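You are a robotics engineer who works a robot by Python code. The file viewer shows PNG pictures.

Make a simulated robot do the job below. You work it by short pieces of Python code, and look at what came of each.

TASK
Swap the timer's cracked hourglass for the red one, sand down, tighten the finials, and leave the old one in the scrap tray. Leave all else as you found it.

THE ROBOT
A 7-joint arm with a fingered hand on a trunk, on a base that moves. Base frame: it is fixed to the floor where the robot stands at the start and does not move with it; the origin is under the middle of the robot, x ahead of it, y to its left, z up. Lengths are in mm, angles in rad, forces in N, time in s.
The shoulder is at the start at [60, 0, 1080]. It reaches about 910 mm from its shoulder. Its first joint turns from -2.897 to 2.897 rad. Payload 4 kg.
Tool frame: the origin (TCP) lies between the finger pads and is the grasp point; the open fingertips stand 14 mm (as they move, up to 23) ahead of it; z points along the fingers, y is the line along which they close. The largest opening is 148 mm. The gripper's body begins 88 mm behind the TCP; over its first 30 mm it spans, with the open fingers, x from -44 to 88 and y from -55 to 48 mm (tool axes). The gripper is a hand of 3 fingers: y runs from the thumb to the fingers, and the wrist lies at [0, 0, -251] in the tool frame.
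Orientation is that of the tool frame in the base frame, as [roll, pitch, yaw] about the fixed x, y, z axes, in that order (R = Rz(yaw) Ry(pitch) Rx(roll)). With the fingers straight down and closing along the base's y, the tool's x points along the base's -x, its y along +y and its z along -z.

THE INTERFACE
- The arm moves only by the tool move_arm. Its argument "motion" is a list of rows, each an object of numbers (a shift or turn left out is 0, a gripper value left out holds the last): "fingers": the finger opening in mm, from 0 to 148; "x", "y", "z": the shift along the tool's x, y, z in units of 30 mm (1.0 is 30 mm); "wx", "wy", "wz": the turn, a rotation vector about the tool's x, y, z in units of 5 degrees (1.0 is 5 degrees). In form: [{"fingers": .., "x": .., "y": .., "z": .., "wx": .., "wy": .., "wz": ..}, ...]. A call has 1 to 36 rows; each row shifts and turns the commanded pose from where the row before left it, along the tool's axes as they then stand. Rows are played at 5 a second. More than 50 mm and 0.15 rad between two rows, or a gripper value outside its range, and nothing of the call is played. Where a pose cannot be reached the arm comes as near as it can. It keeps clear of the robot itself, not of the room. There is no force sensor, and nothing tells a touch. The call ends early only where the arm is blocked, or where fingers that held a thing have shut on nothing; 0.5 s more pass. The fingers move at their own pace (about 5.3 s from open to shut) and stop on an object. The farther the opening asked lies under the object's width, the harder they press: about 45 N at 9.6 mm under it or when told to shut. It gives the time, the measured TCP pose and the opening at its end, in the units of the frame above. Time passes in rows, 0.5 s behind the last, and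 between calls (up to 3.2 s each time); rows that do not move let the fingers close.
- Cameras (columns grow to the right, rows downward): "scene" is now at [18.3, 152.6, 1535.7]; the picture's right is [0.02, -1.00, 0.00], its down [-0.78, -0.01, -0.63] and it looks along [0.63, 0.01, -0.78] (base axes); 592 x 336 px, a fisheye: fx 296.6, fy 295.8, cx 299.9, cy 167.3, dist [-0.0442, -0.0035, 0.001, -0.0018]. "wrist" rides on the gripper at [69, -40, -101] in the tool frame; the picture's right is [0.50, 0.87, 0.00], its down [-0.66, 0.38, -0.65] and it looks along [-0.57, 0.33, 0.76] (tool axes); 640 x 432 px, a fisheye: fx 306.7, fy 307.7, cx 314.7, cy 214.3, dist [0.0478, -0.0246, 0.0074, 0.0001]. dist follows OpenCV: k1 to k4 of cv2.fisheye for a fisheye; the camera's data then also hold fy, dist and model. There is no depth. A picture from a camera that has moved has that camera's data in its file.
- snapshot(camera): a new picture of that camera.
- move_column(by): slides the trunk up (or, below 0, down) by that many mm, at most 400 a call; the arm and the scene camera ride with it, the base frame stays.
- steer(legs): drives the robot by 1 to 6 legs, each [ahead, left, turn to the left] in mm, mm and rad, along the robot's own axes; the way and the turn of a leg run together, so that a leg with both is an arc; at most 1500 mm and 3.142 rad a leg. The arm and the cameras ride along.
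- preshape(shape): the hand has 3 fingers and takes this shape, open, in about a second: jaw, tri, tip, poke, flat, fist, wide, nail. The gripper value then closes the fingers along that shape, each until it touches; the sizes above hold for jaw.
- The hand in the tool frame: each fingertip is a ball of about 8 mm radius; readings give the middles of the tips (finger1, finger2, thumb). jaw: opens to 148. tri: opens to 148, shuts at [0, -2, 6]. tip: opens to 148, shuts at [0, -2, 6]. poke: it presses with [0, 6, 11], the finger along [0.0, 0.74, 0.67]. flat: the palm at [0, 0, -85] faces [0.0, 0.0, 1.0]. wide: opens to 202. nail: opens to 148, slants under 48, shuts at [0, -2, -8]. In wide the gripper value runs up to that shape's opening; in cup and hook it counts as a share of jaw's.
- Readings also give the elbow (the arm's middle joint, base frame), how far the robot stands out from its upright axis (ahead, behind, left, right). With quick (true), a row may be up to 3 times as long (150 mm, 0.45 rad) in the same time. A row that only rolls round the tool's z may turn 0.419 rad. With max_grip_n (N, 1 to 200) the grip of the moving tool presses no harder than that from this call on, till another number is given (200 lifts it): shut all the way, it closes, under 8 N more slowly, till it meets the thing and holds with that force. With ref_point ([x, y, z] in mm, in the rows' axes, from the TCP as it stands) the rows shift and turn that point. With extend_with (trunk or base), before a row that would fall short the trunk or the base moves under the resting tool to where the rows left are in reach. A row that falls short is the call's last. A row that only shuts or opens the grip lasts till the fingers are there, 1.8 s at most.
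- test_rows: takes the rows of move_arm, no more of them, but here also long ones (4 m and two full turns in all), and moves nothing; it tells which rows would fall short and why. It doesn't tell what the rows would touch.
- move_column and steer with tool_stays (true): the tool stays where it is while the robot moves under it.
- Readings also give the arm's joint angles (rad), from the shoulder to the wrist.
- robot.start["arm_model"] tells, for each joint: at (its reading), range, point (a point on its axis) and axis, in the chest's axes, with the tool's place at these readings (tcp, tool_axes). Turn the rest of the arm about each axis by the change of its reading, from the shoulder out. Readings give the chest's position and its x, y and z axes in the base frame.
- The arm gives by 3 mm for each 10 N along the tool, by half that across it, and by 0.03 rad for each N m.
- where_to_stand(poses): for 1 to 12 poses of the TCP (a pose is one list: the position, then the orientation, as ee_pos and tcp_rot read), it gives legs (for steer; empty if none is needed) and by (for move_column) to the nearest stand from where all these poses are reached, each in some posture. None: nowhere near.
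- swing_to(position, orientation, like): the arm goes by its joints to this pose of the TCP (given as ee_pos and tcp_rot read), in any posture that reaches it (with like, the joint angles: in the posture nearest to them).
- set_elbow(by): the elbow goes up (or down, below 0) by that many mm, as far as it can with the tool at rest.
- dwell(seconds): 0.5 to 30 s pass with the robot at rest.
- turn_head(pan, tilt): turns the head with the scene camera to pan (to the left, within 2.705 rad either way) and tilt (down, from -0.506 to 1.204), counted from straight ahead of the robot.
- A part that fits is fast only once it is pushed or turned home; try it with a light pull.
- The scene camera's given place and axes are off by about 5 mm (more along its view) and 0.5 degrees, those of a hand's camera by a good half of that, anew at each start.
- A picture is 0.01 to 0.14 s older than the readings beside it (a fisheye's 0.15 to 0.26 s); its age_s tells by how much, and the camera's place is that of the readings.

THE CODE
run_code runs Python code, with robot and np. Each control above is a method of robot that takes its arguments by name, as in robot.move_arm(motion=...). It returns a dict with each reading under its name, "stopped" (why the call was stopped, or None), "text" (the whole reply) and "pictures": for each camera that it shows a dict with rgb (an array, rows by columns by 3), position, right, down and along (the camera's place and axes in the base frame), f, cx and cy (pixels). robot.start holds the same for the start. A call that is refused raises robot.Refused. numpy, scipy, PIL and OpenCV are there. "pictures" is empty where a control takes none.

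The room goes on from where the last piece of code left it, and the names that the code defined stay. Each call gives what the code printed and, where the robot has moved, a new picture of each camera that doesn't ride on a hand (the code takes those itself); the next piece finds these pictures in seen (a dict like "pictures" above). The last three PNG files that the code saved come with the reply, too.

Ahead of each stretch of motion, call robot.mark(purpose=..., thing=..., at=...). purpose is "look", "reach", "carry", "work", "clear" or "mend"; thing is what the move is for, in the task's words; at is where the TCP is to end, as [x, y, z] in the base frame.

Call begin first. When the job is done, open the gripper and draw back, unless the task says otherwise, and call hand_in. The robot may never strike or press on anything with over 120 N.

Request:
begin()

```text
The code runs in /workdir/runs/start0.
clock: 0.0
ee_pos: [150.8, 286.6, 1076.8]
tcp_rot: [3.141, 0.002, 3.141]
width: 147.7
shape: jaw
fingertips: [[71.2, 41.6, 6.2], [-70.8, 41.1, 5.7], [-0.5, -81.9, 6.0]]
joint angles: [-0.37, -0.213, 0.778, 2.107, 0.161, 1.192, -0.494]
elbow: [6.9, 6.1, 1413.7]
trunk travel left (down, up): [-515.0, 75.0]
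robot x, y, heading: [1.2, -2.1, -0.0]
stands out: [261.0, 285.0, 339.0, 261.0]
chest position: [-0.9, -0.0, 1078.7]
chest axes: [[1.0, 0.0, 0.0], [0.0, 1.0, -0.0001], [0.0, 0.0001, 1.0]]
head pan, tilt: [0.019, 0.888]
at 0 s; pictures: scene
```

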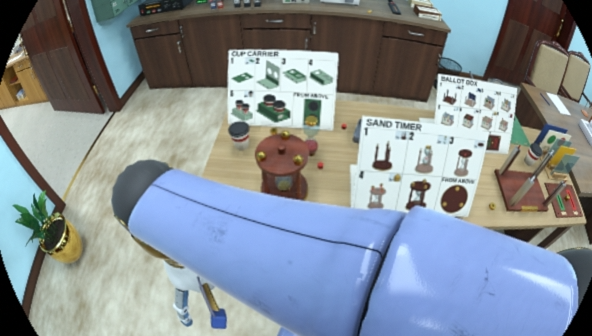

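```python
from PIL import Image
import cv2, json
print({k:v for k,v in robot.start.items() if k not in('pictures',)})
def save(p,name,s=2,box=None):
    im=Image.fromarray(p['rgb'])
    if box: im=im.crop(box)
    im=im.resize((int(im.width*s),int(im.height*s)),Image.LANCZOS); im.save(name)
r=robot.snapshot(camera='scene'); S0=r['pictures']['scene']; print({k:v for k,v in S0.items() if k!='rgb'})
r=robot.snapshot(camera='wrist'); W0=r['pictures']['wrist']; print({k:v for k,v in W0.items() if k!='rgb'})
save(S0,'s0.png',2.5); save(W0,'w0.png',2); save(S0,'s0c.png',5,(200,90,500,240))
```

```text
{'stopped': None, 'text': 'clock: 0.0\nee_pos: [150.8, 286.6, 1076.8]\ntcp_rot: [3.141, 0.002, 3.141]\nwidth: 147.7\nshape: jaw\nfingertips: [[71.2, 41.6, 6.2], [-70.8, 41.1, 5.7], [-0.5, -81.9, 6.0]]\njoint angles: [-0.37, -0.213, 0.778, 2.107, 0.161, 1.192, -0.494]\nelbow: [6.9, 6.1, 1413.7]\ntrunk travel left (down, up): [-515.0, 75.0]\nrobot x, y, heading: [1.2, -2.1, -0.0]\nstands out: [261.0, 285.0, 339.0, 261.0]\nchest position: [-0.9, -0.0, 1078.7]\nchest axes: [[1.0, 0.0, 0.0], [0.0, 1.0, -0.0001], [0.0, 0.0001, 1.0]]\nhead pan, tilt: [0.019, 0.888]', 'clock': 0.0, 'ee_pos': [150.8, 286.6, 1076.8], 'tcp_rot': [3.141, 0.002, 3.141], 'width': 147.7, 'shape': 'jaw', 'fingertips': [[71.2, 41.6, 6.2], [-70.8, 41.1, 5.7], [-0.5, -81.9, 6.0]], 'joint angles': [-0.37, -0.213, 0.778, 2.107, 0.161, 1.192, -0.494], 'elbow': [6.9, 6.1, 1413.7], 'trunk travel left (down, up)': [-515.0, 75.0], 'robot x, y, heading': [1.2, -2.1, -0.0], 'stands out': [261.0, 285.0, 339.0, 261.0], 'chest position': [-0.9, -0.0, 1078.7], 'chest axes': [[1.0, 0.0, 0.0], [0.0, 1.0, -0.0001], [0.0, 0.0001, 1.0]], 'head pan, tilt': [0.019, 0.888], 'arm_model': {'at': [-0.37001, -0.21328, 0.77894, 2.10749, 0.16057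, 1.19171, -0.49323], 'range': [[-2.86234, 2.86234], [-1.46608, 2.05949], [-2.56563, 2.56563], [0.03491, 2.56563], [-2.86234, 2.86234], [-2.00713, 2.00713], [-3.00197, 3.00197]], 'point': [[60.0, -0.1, -161.7], [60.1, -0.1, 0.2], [40.1, -7.9, 98.9], [8.0, 7.2, 334.7], [54.7, 106.4, 329.8], [151.5, 286.3, 248.5], [151.5, 286.3, 178.5]], 'axis': [[0.0, 0.0001, -1.0], [-0.3616, 0.9323, 0.0001], [-0.1973, -0.0767, 0.9773], [-0.8975, 0.4152, -0.1486], [0.4398, 0.8183, -0.3701], [-0.8808, 0.4735, 0.0], [0.0, 0.0, -1.0]], 'slides': [False, False, False, False, False, False, False], 'tcp': [151.5, 286.3, -2.2], 'tool_axes': [[-1.0, -0.0001, 0.0], [-0.0001, 1.0, 0.0], [0.0, 0.0, -1.0]]}}
{'position': array([  18.3,  152.6, 1535.7]), 'right': array([ 1.880e-02, -9.998e-01,  1.000e-04]), 'down': array([-0.7761, -0.0147, -0.6304]), 'along': array([ 0.6303,  0.0117, -0.7763]), 'f': 296.6, 'cx': 299.9, 'cy': 167.3, 'fy': 295.8, 'dist': array([-0.0442, -0.0035,  0.001 , -0.0018]), 'model': 'fisheye', 'age_s': 0.182}
{'position': array([  83.3,  247.2, 1178.8]), 'right': array([-0.4995,  0.8663,  0.0009]), 'down': array([0.6553, 0.3771, 0.6545]), 'along': array([ 0.5667,  0.3275, -0.756 ]), 'f': 306.7, 'cx': 314.7, 'cy': 214.3, 'fy': 307.7, 'dist': array([ 0.0478, -0.0246,  0.0074,  0.0001]), 'model': 'fisheye', 'age_s': 0.21}
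at 0 s; pictures: s0.png, w0.png, s0c.png
```

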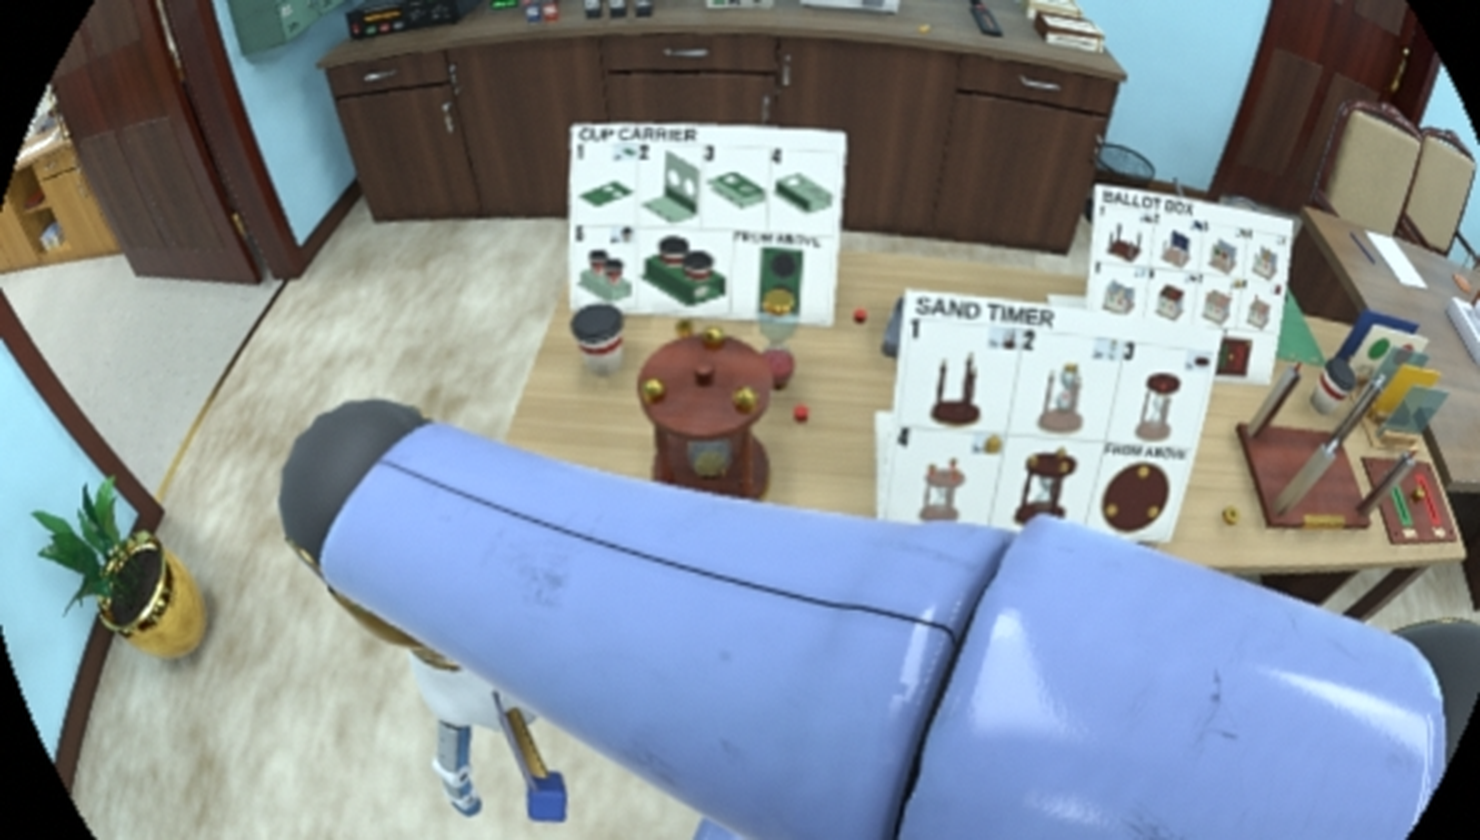

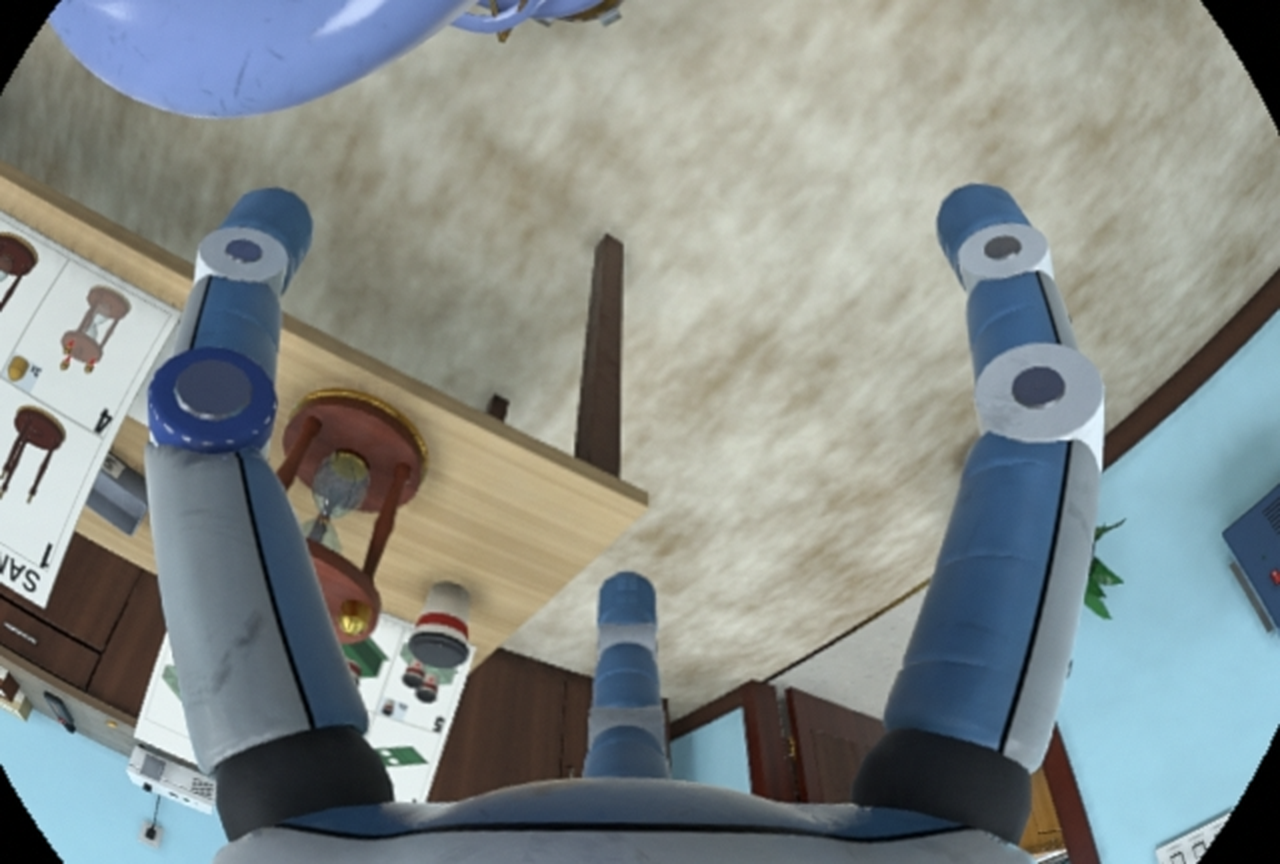

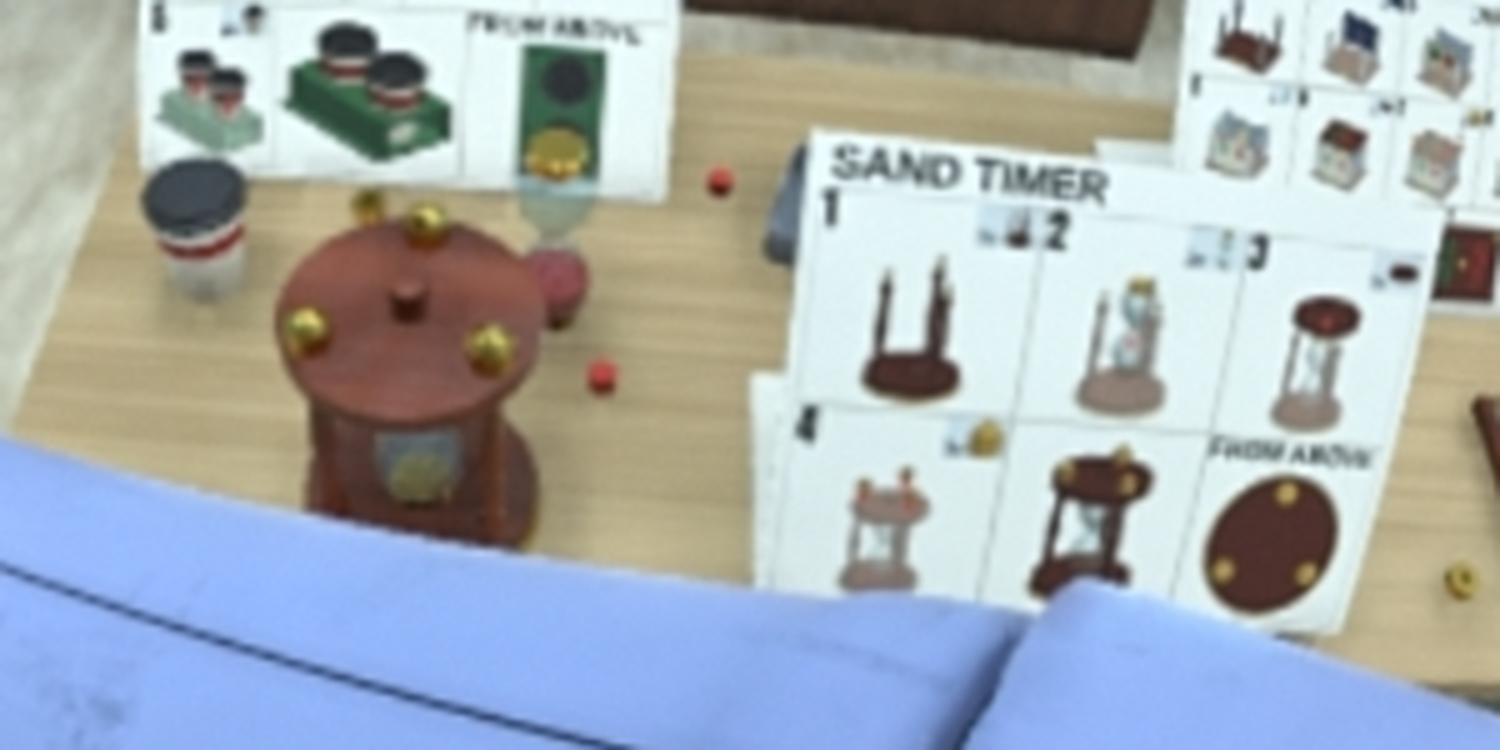

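```python
from scipy.spatial.transform import Rotation as Rot
from scipy.optimize import least_squares
np.set_printoptions(precision=3,suppress=True,linewidth=160)
def ray(p,u,v):
    x=(u-p['cx'])/p['f']; y=(v-p['cy'])/p['fy']; rd=np.hypot(x,y); k=p['dist']
    th=rd
    for i in range(20):
        f=th*(1+k[0]*th**2+k[1]*th**4+k[2]*th**6+k[3]*th**8)-rd
        df=1+3*k[0]*th**2+5*k[1]*th**4+7*k[2]*th**6+9*k[3]*th**8
        th-=f/df
    s=np.sin(th)/max(rd,1e-9)
    d=x*s*np.array(p['right'])+y*s*np.array(p['down'])+np.cos(th)*np.array(p['along'])
    return np.array(p['position'],float),d/np.linalg.norm(d)
def proj(p,P):
    P=np.atleast_2d(np.array(P,float))-p['position']
    x=P@p['right'];y=P@p['down'];z=P@p['along']; r=np.hypot(x,y); th=np.arctan2(r,z);k=p['dist']
    td=th*(1+k[0]*th**2+k[1]*th**4+k[2]*th**6+k[3]*th**8); r=np.maximum(r,1e-9)
    return np.c_[p['cx']+p['f']*td*x/r,p['cy']+p['fy']*td*y/r]
def onz(p,u,v,z):
    o,d=ray(p,u,v); return o+d*(z-o[2])/d[2]
def tri(*obs):
    A=np.zeros((3,3));b=np.zeros(3);R=[]
    for p,u,v in obs:
        o,d=ray(p,u,v);M=np.eye(3)-np.outer(d,d);A+=M;b+=M@o;R.append((o,M))
    P=np.linalg.solve(A,b); return P,[round(float(np.linalg.norm(M@(P-o))),1) for o,M in R]
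from PIL import ImageDraw
def zoom(p,name,box,s=6,pts=None,grid=True,curves=None):
    im=Image.fromarray(p['rgb']).crop(box); im=im.resize((int(im.width*s),int(im.height*s)),Image.BICUBIC)
    d=ImageDraw.Draw(im)
    X=lambda u:(u+0.5-box[0])*s; Y=lambda v:(v+0.5-box[1])*s
    if grid:
        st=10 if s>=4 else 20
        for u in range((box[0]//st+1)*st,box[2],st):
            d.line([(X(u),0),(X(u),8)],fill=(255,255,0)); d.text((X(u)-8,9),str(u),fill=(255,0,255))
        for v in range((box[1]//st+1)*st,box[3],st):
            d.line([(0,Y(v)),(8,Y(v))],fill=(255,255,0)); d.text((10,Y(v)-5),str(v),fill=(255,0,255))
    if pts is not None:
        for u,v in proj(p,pts):
            d.line([(X(u)-5,Y(v)),(X(u)+5,Y(v))],fill=(0,255,0)); d.line([(X(u),Y(v)-5),(X(u),Y(v)+5)],fill=(0,255,0))
    if curves is not None:
        for c in curves:
            d.line([(X(u),Y(v)) for u,v in proj(p,c)],fill=(0,255,255))
    im.save(name); return im
def snap(cam,n=1):
    ps=[robot.snapshot(camera=cam)['pictures'][cam] for i in range(n)]
    p=dict(ps[-1]); p['rgb']=np.clip(np.mean([q['rgb'].astype(float) for q in ps],0)+0.5,0,255).astype(np.uint8); return p
zoom(W0,'a.png',(0,80,260,380),4)
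zoom(S0,'b.png',(220,100,380,210),9)
zoom(W0,'c.png',(120,180,260,360),7)
```

```text
at 0 s; pictures: a.png, b.png, c.png
```

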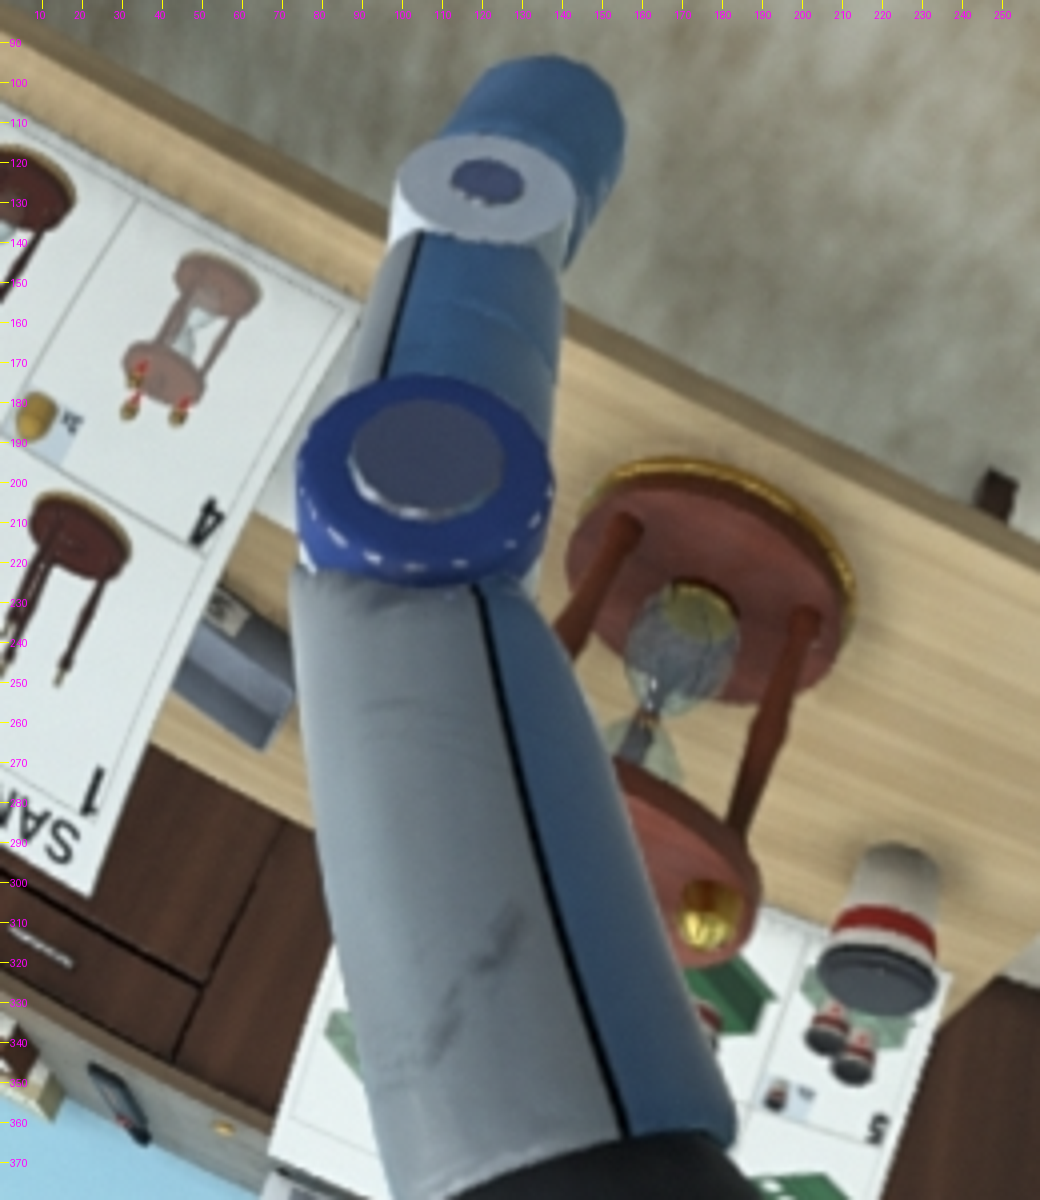

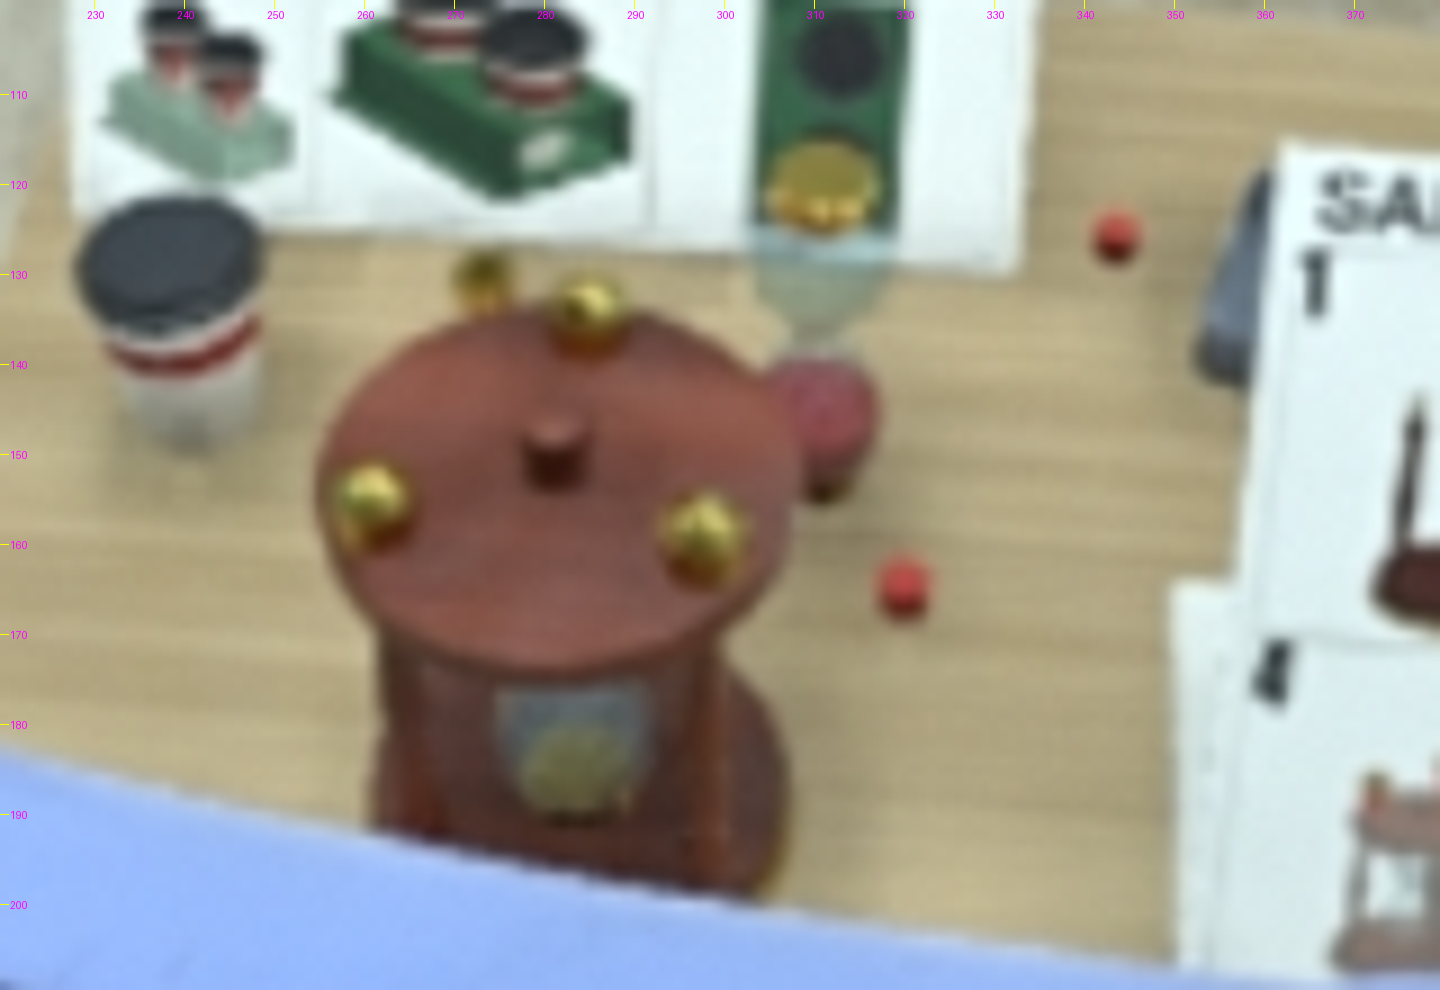

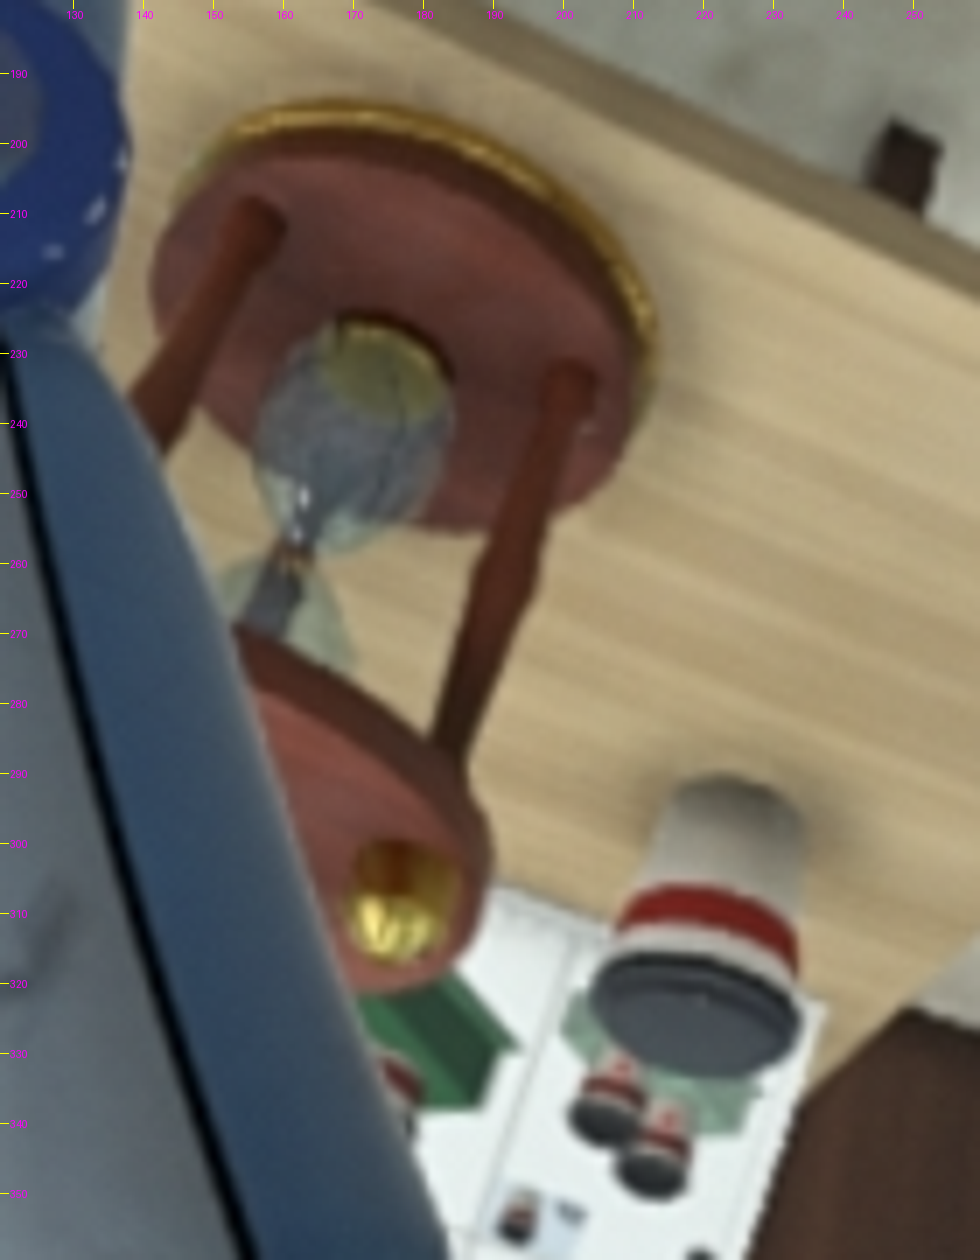

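```python
print('cup lid',tri((S0,238.3,128.5),(W0,219,325.5)))
print('finial L',tri((S0,261,155.5),(W0,176.5,309)))
print('glass bottom',tri((S0,283.5,185),(W0,174,232.5)))
print('card TL',tri((S0,362,114.8),(W0,22,303.5)))
print('cup card BL',tri((S0,227.8,123.7),(W0,237,322.5)))
print('cup bottom front',tri((S0,241,149.5),(W0,224,290.5)))
for z in (730,760,790):
    print(z,'table corner',onz(W0,324,249,z),'edge',onz(W0,140,163,z), 'left edge scene',onz(S0,203,175,z),onz(S0,222,125,z))
```

```text
cup lid (array([753.389, 376.079, 838.672]), [4.2, 4.2])
finial L (array([533.464, 262.182, 947.063]), [3.6, 3.6])
glass bottom (array([551.502, 210.359, 788.07 ]), [3.4, 3.4])
card TL (array([ 637.493,   -9.741, 1006.862]), [2.0, 2.0])
cup card BL (array([875.215, 451.162, 750.319]), [6.5, 6.5])
cup bottom front (array([725.07 , 369.041, 758.935]), [9.0, 9.0])
730 table corner [495.116 508.213 730.   ] edge [472.846  97.034 730.   ] left edge scene [630.436 509.964 730.   ] [891.357 489.681 730.   ]
760 table corner [467.588 490.766 760.   ] edge [446.807 107.072 760.   ] left edge scene [607.643 496.658 760.   ] [858.849 477.13  760.   ]
790 table corner [440.06  473.318 790.   ] edge [420.768 117.109 790.   ] left edge scene [584.851 483.352 790.   ] [826.341 464.579 790.   ]
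at 0 s; pictures: none, as the robot has not moved
```

```python
print('tray far-left',tri((S0,360,118.5),(W0,65.5,266.5)))
print('tray near-left',onz(S0,352.5,139,780),onz(S0,354,142,755))
print('tray label',onz(W0,55,230,770))
print('red glass',onz(S0,311,152,755),[onz(S0,311,119,z) for z in (880,900,920)])
print('beads',onz(S0,320,165,762),onz(S0,343.5,126,762),'spare finial',onz(S0,273.5,131,765))
print('card feet',onz(S0,349.5,164,755),onz(S0,350,206,755),onz(W0,89,155,755),onz(S0,468,216,755),onz(S0,488,132,1005))
print('ballot card',onz(S0,419,118,755),onz(S0,508,153,755))
down=[np.pi,0,np.pi]
poses=[[555,205,950]+down,[555,205,1130]+down,[720,130,890]+down,[840,-110,900]+down,[840,-110,1000]+down,[530,400,775]+down]
print(robot.where_to_stand(poses=poses))
```

```text
tray far-left (array([885.845, -68.86 , 775.645]), [2.0, 2.0])
tray near-left [767.736 -23.85  780.   ] [777.015 -33.766 755.   ]
tray label [743.66  -91.052 770.   ]
red glass [722.961 126.341 755.   ] [array([758.706, 129.491, 880.   ]), array([736.122, 130.196, 900.   ]), array([713.538, 130.901, 920.   ])]
beads [657.837  96.372 762.   ] [855.429  -0.043 762.   ] spare finial [818.161 266.606 765.   ]
card feet [670.152  -6.882 755.   ] [499.494   5.47  755.   ] [483.666  -1.792 755.   ] [ 448.937 -411.623  755.   ] [ 602.798 -424.604 1005.   ]
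ballot card [ 934.511 -340.55   755.   ] [ 751.866 -760.218  755.   ]
{'stopped': None, 'text': 'legs: [[300.0, 0.0, 0.0]]\nby: 0.0', 'legs': [[300.0, 0.0, 0.0]], 'by': 0.0, 'pictures': {}}
at 0 s; pictures: scene
```

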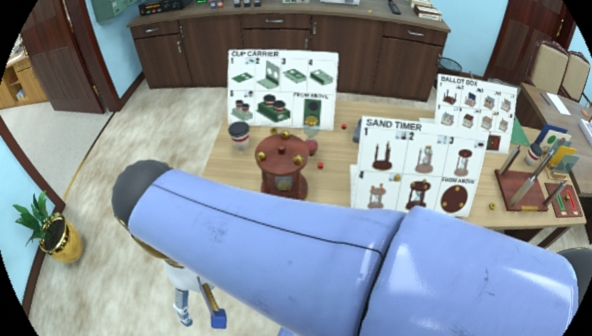

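```python
robot.mark(purpose='reach',thing='the sand timer',at=[301,287,1077])
r=robot.steer(legs=[[150,0,0]]); print(r['text']); last=r
S1=snap('scene',4); W1=snap('wrist',2)
save(W1,'a.png',2); zoom(S1,'b.png',(180,100,440,260),5)
```

```text
clock: 1.8
ee_pos: [303.6, 288.2, 1076.8]
tcp_rot: [3.14, 0.0, -3.138]
width: 147.7
shape: jaw
fingertips: [[71.2, 41.6, 6.2], [-70.8, 41.1, 5.7], [-0.5, -81.9, 6.0]]
joint angles: [-0.37, -0.213, 0.778, 2.107, 0.161, 1.192, -0.494]
elbow: [162.1, 4.7, 1414.9]
trunk travel left (down, up): [-515.0, 75.0]
robot x, y, heading: [154.6, 2.2, 0.001]
stands out: [261.0, 289.0, 339.0, 262.0]
chest position: [153.6, 0.1, 1079.4]
chest axes: [[1.0, 0.0032, -0.0003], [-0.0032, 1.0, -0.0001], [0.0003, 0.0001, 1.0]]
head pan, tilt: [0.019, 0.888]
at 2 s; pictures: scene, a.png, b.png
```

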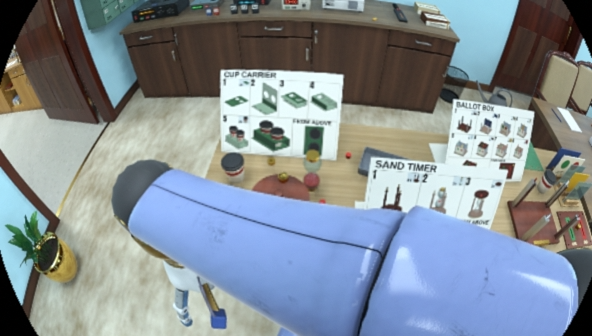

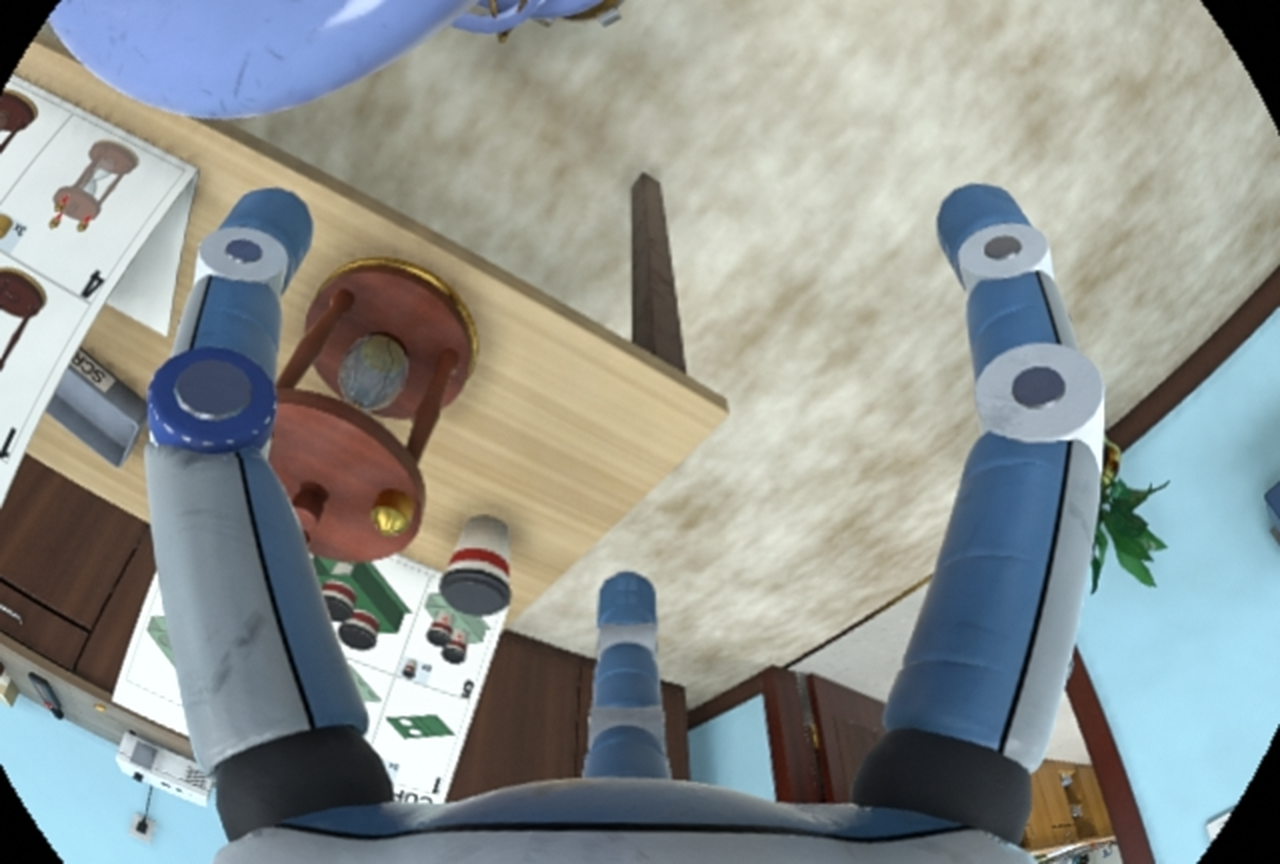

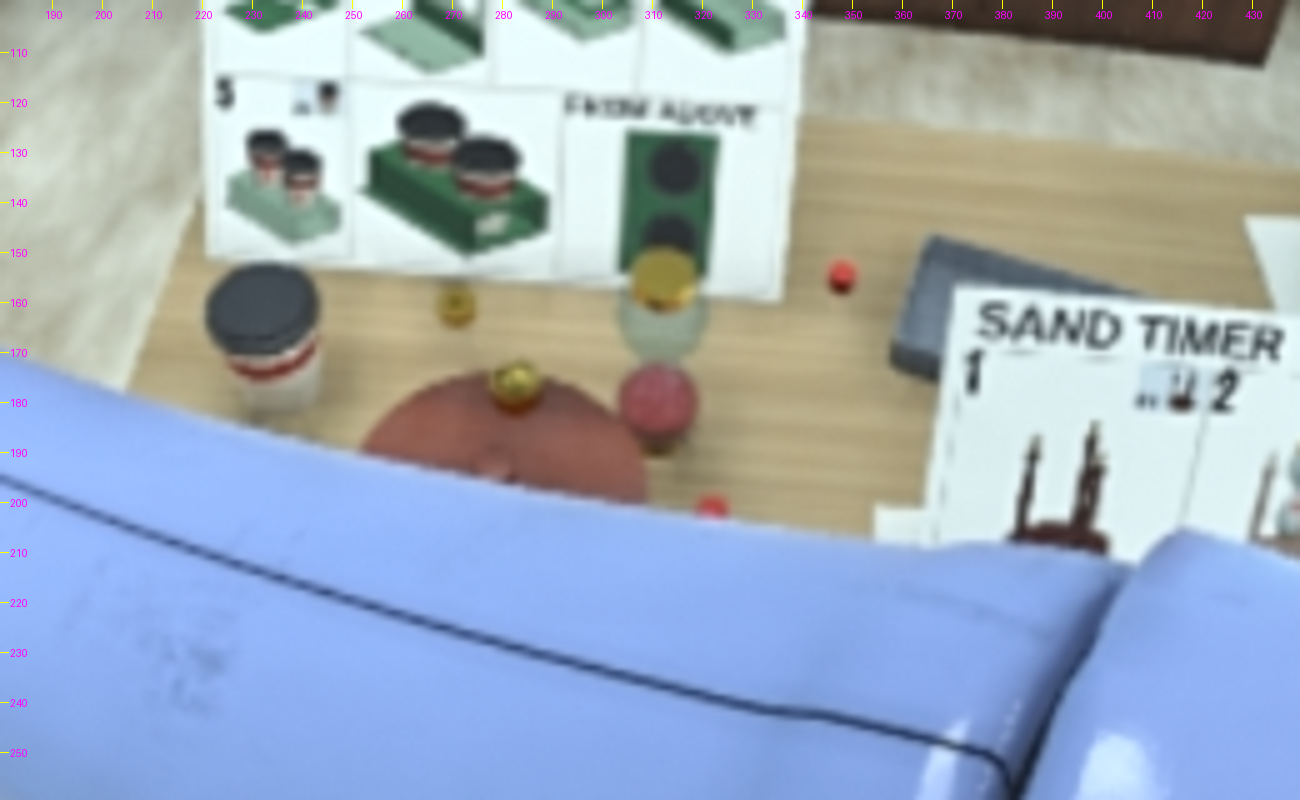

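```python
import time
print('finial L',tri((W1,196,257),(W0,176.5,309)),'corner',tri((W1,364,206),(W0,324,251)))
R0=np.diag([-1.,1,-1])
def Rpsi(psi): return R0@Rot.from_rotvec([0,0,psi]).as_matrix()
def Rm(r): return Rot.from_euler('xyz',r['tcp_rot']).as_matrix()
C=dict(p=np.array(last['ee_pos'],float),R=Rm(last),psi=0.0,f=148.)
LOG=[]
def mkrows(poses):
    p=C['p'].copy();R=C['R'].copy();rows=[]
    for q in poses:
        pn=np.array(q[:3],float);Rn=Rpsi(q[3])
        d=R.T@(pn-p)/30; w=Rot.from_matrix(R.T@Rn).as_rotvec()/np.radians(5)
        row={'fingers':float(q[4])}
        for k,v in zip(['x','y','z','wx','wy','wz'],list(d)+list(w)):
            if abs(v)>1e-7: row[k]=float(v)
        rows.append(row);p=pn;R=Rn
    return rows
def play(poses,quiet=False,**kw):
    global last
    rows=mkrows(poses)
    r=robot.move_arm(motion=rows,**kw); last=r
    q=poses[-1]; C.update(p=np.array(q[:3],float),R=Rpsi(q[3]),psi=float(q[3]),f=float(q[4]))
    e=np.array(r['ee_pos'])-C['p']; er=Rot.from_matrix(Rm(r)@C['R'].T).as_rotvec()
    LOG.append((dict(C),{k:v for k,v in r.items() if k!='pictures'}))
    if not quiet or r['stopped']: print('t',r['clock'],'cmd',C['p'],'psi %.2f'%C['psi'],'err',e,'rot',er,'w',r['width'],'q7',r['joint angles'][6],'stop',r['stopped'])
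    return r
def cur(): return np.r_[C['p'],C['psi'],C['f']]
def seg(a,b,step=35,rot=0.145,n=None,fnow=True):
    a=np.array(a,float);b=np.array(b,float)
    if n is None: n=max(1,int(np.ceil(max(np.linalg.norm(b[:3]-a[:3])/step,abs(b[3]-a[3])/rot)-1e-9)))
    out=[a+(b-a)*(i+1)/n for i in range(n)]
    if fnow:
        for o in out:o[4]=b[4]
    return out
VIEWS={}
def view(name,n=3):
    p=snap('wrist',n); p['cp']=C['p'].copy(); p['cR']=C['R'].copy(); p['mp']=np.array(last['ee_pos']); p['mR']=Rm(last); p['q']=np.array(last['joint angles']); p['tips']=np.array(last['fingertips']);VIEWS[name]=p; return p
robot.mark(purpose='reach',thing='left finial',at=[533,262,950])
r=play(seg(cur(),[470,270,1050,1.3,110]))
print(r['text'],r['pictures'].keys())
V=view('a1'); save(V,'a.png',2)
```

```text
finial L (array([550.239, 259.321, 937.101]), [0.1, 0.1]) corner (array([509.793, 517.995, 720.487]), [0.8, 0.8])
t 4.0 cmd [ 470.  270. 1050.] psi 1.30 err [ 2.7 -0.2  1.3] rot [-0.004  0.007 -0.005] w 105.3 q7 0.621 stop None
clock: 4.0
ee_pos: [472.7, 269.8, 1051.3]
tcp_rot: [-3.134, 0.002, 1.837]
width: 105.3
shape: jaw
fingertips: [[54.8, 31.6, 5.6], [-55.0, 32.2, 5.9], [0.5, -62.8, 6.2]]
joint angles: [-0.159, 0.122, 0.691, 1.929, -0.084, 1.126, 0.621]
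elbow: [275.8, 31.2, 1408.7]
joints allow a turn about the tool's z of: [2.443, -4.538]
trunk travel left (down, up): [-515.0, 75.0]
robot x, y, heading: [154.2, 2.2, 0.001]
stands out: [385.0, 289.0, 351.0, 262.0]
chest position: [153.1, 0.1, 1079.4]
chest axes: [[1.0, 0.0032, -0.0002], [-0.0032, 1.0, -0.0002], [0.0002, 0.0002, 1.0]]
head pan, tilt: [0.019, 0.888] dict_keys([])
at 4 s; pictures: scene, a.png
```

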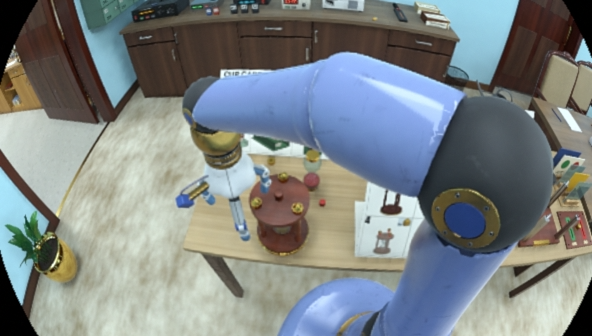

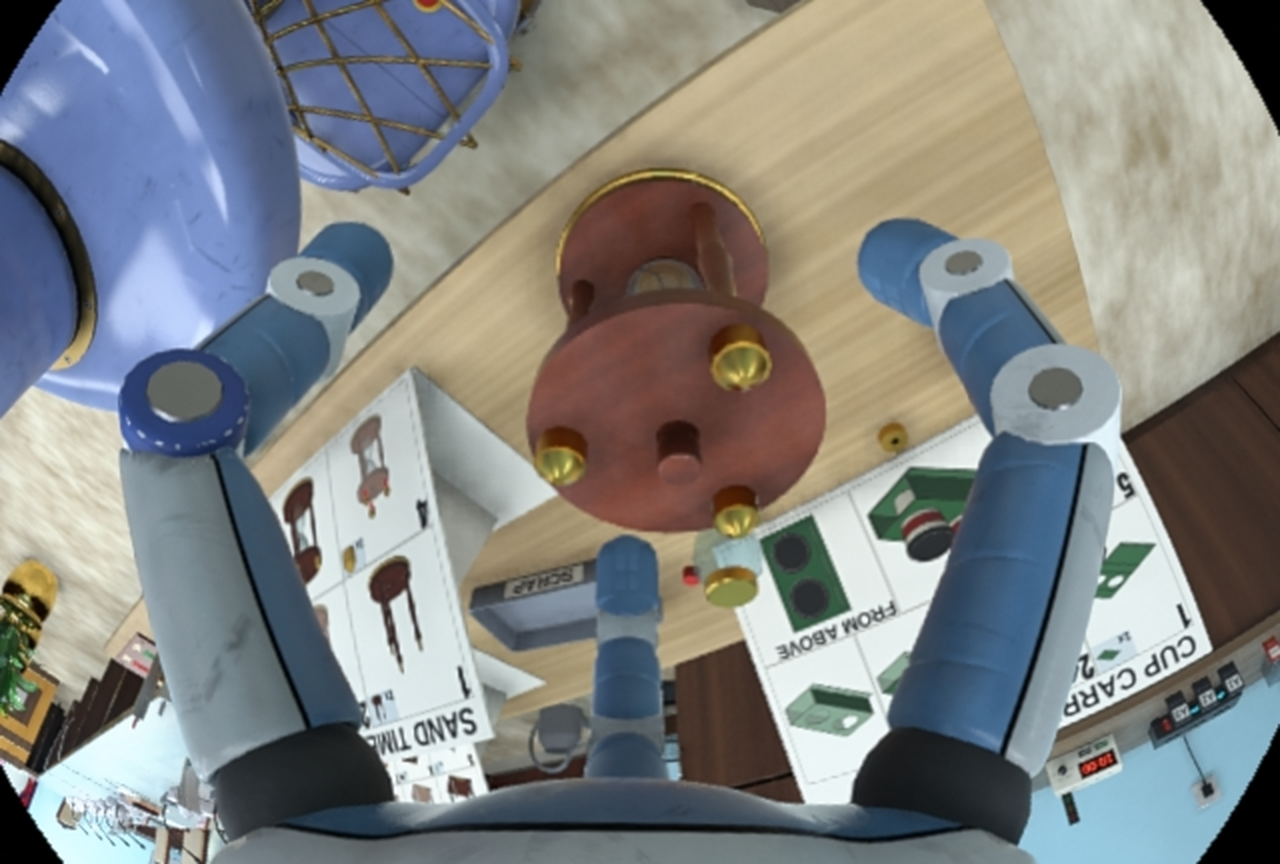

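```python
r=robot.snapshot(camera='wrist'); print(r['text']); print(r.keys())
p=r['pictures']['wrist']; print(p['position'],V['position'],p['along'],V['along'])
print(np.abs(p['rgb'].astype(int)-V['rgb']).mean())
for P,rd in ((W0,robot.start),(V,last)):
    R=Rm(rd); print(R.T@(P['position']-rd['ee_pos']),R.T@P['right'],R.T@P['down'],R.T@P['along'])
AM=robot.start['arm_model']
def fk(q):
    p=np.array(AM['tcp']);R=np.array(AM['tool_axes']).T
    for i in range(6,-1,-1):
        a=np.array(AM['axis'][i]);a/=np.linalg.norm(a);Q=Rot.from_rotvec(a*(q[i]-AM['at'][i])).as_matrix();o=np.array(AM['point'][i])
        p=o+Q@(p-o);R=Q@R
    return p,R
CH=np.array([153.4,0.1,1079.4]);CR=Rot.from_rotvec([0,0,0.0032]).as_matrix()
pp,RR=fk(last['joint angles']); print(CH+CR@pp,Rot.from_matrix(CR@RR@C['R'].T).as_rotvec())
V=view('a1')
zoom(V,'a.png',(250,70,430,320),5)
```

```text
taken
dict_keys(['stopped', 'text', 'taken', 'pictures'])
[ 416.1  325.2 1151.5] [ 416.1  325.2 1151.5] [ 0.458 -0.465 -0.758] [ 0.458 -0.465 -0.758]
10.165831163194444
[  67.273  -39.379 -102.158] [ 0.5    0.866 -0.001] [-0.656  0.378 -0.653] [-0.565  0.327  0.757]
[  68.138  -40.793 -100.03 ] [0.499 0.867 0.001] [-0.655  0.378 -0.654] [-0.567  0.325  0.756]
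[ 472.648  269.394 1051.486] [-0.003  0.005 -0.006]
at 4 s; pictures: a.png
```

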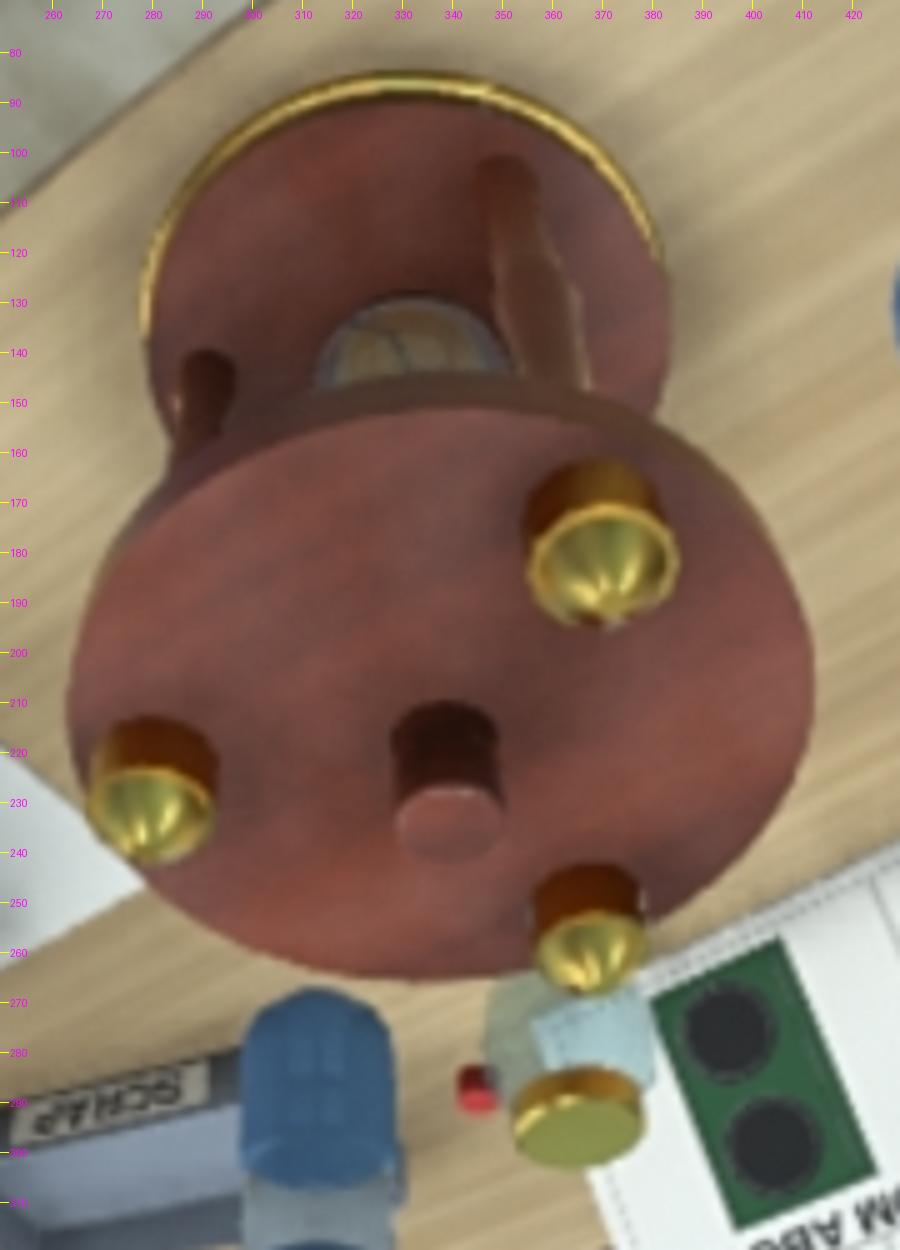

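```python
print('L',tri((W1,196,257),(W0,176.5,309),(V,370.3,182)))
print('knob',tri((S0,281,147),(V,339.3,234.3),(W1,151,262)))
print('R',tri((S0,297.7,158.5),(V,280,231)))
print('B',tri((S0,285,133.5),(S1,282.7,176),(V,368,259)))
print('red cap',tri((S0,311,119),(S1,312,154),(V,365,295.5)))
r=play(seg(cur(),[535,262,1015,2.45,70]))
V=view('a2'); save(V,'a.png',2)
```

```text
L (array([549.605, 257.669, 938.87 ]), [2.0, 2.0, 4.0])
knob (array([555.054, 211.224, 965.038]), [4.1, 3.4, 1.5])
R (array([526.802, 167.015, 950.174]), [2.8, 2.8])
B (array([608.096, 204.543, 959.515]), [1.2, 1.3, 0.4])
red cap (array([711.035, 130.327, 921.316]), [0.9, 4.9, 5.7])
t 6.0 cmd [ 535.  262. 1015.] psi 2.45 err [-0.7  0.4 -0.8] rot [ 0.002  0.005 -0.007] w 69.8 q7 1.691 stop None
at 6 s; pictures: scene, a.png
```

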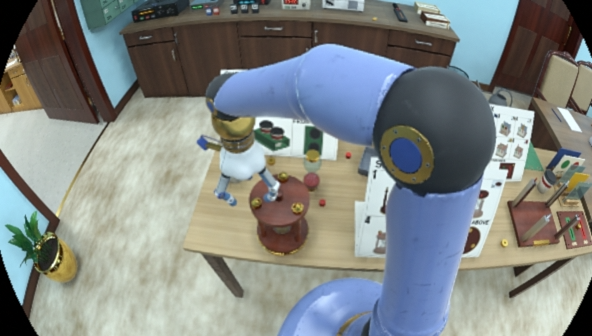

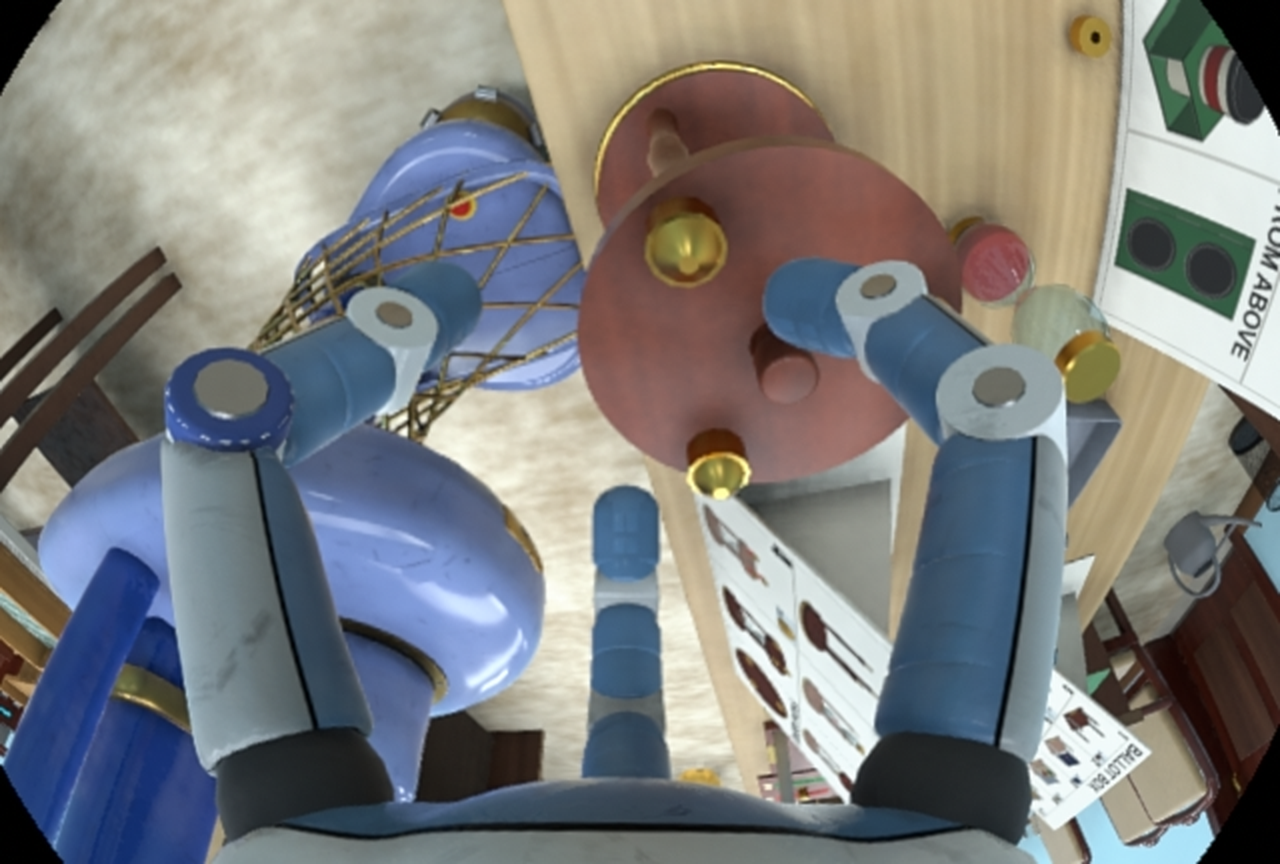

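```python
V=view('a2')
zoom(V,'a.png',(280,20,490,260),5)
A1=VIEWS['a1'];A2=VIEWS['a2']
print('L',tri((A1,370.3,182),(A2,343,123.5)))
print('R',tri((A1,280,231),(A2,359,236.5)))
print('knob',tri((A1,339.3,234.3),(A2,394,188)))
```

```text
L (array([550.297, 256.047, 940.701]), [1.6, 1.6])
R (array([533.55 , 160.221, 942.234]), [1.3, 1.3])
knob (array([569.786, 202.97 , 949.662]), [2.2, 2.2])
at 6 s; pictures: a.png
```

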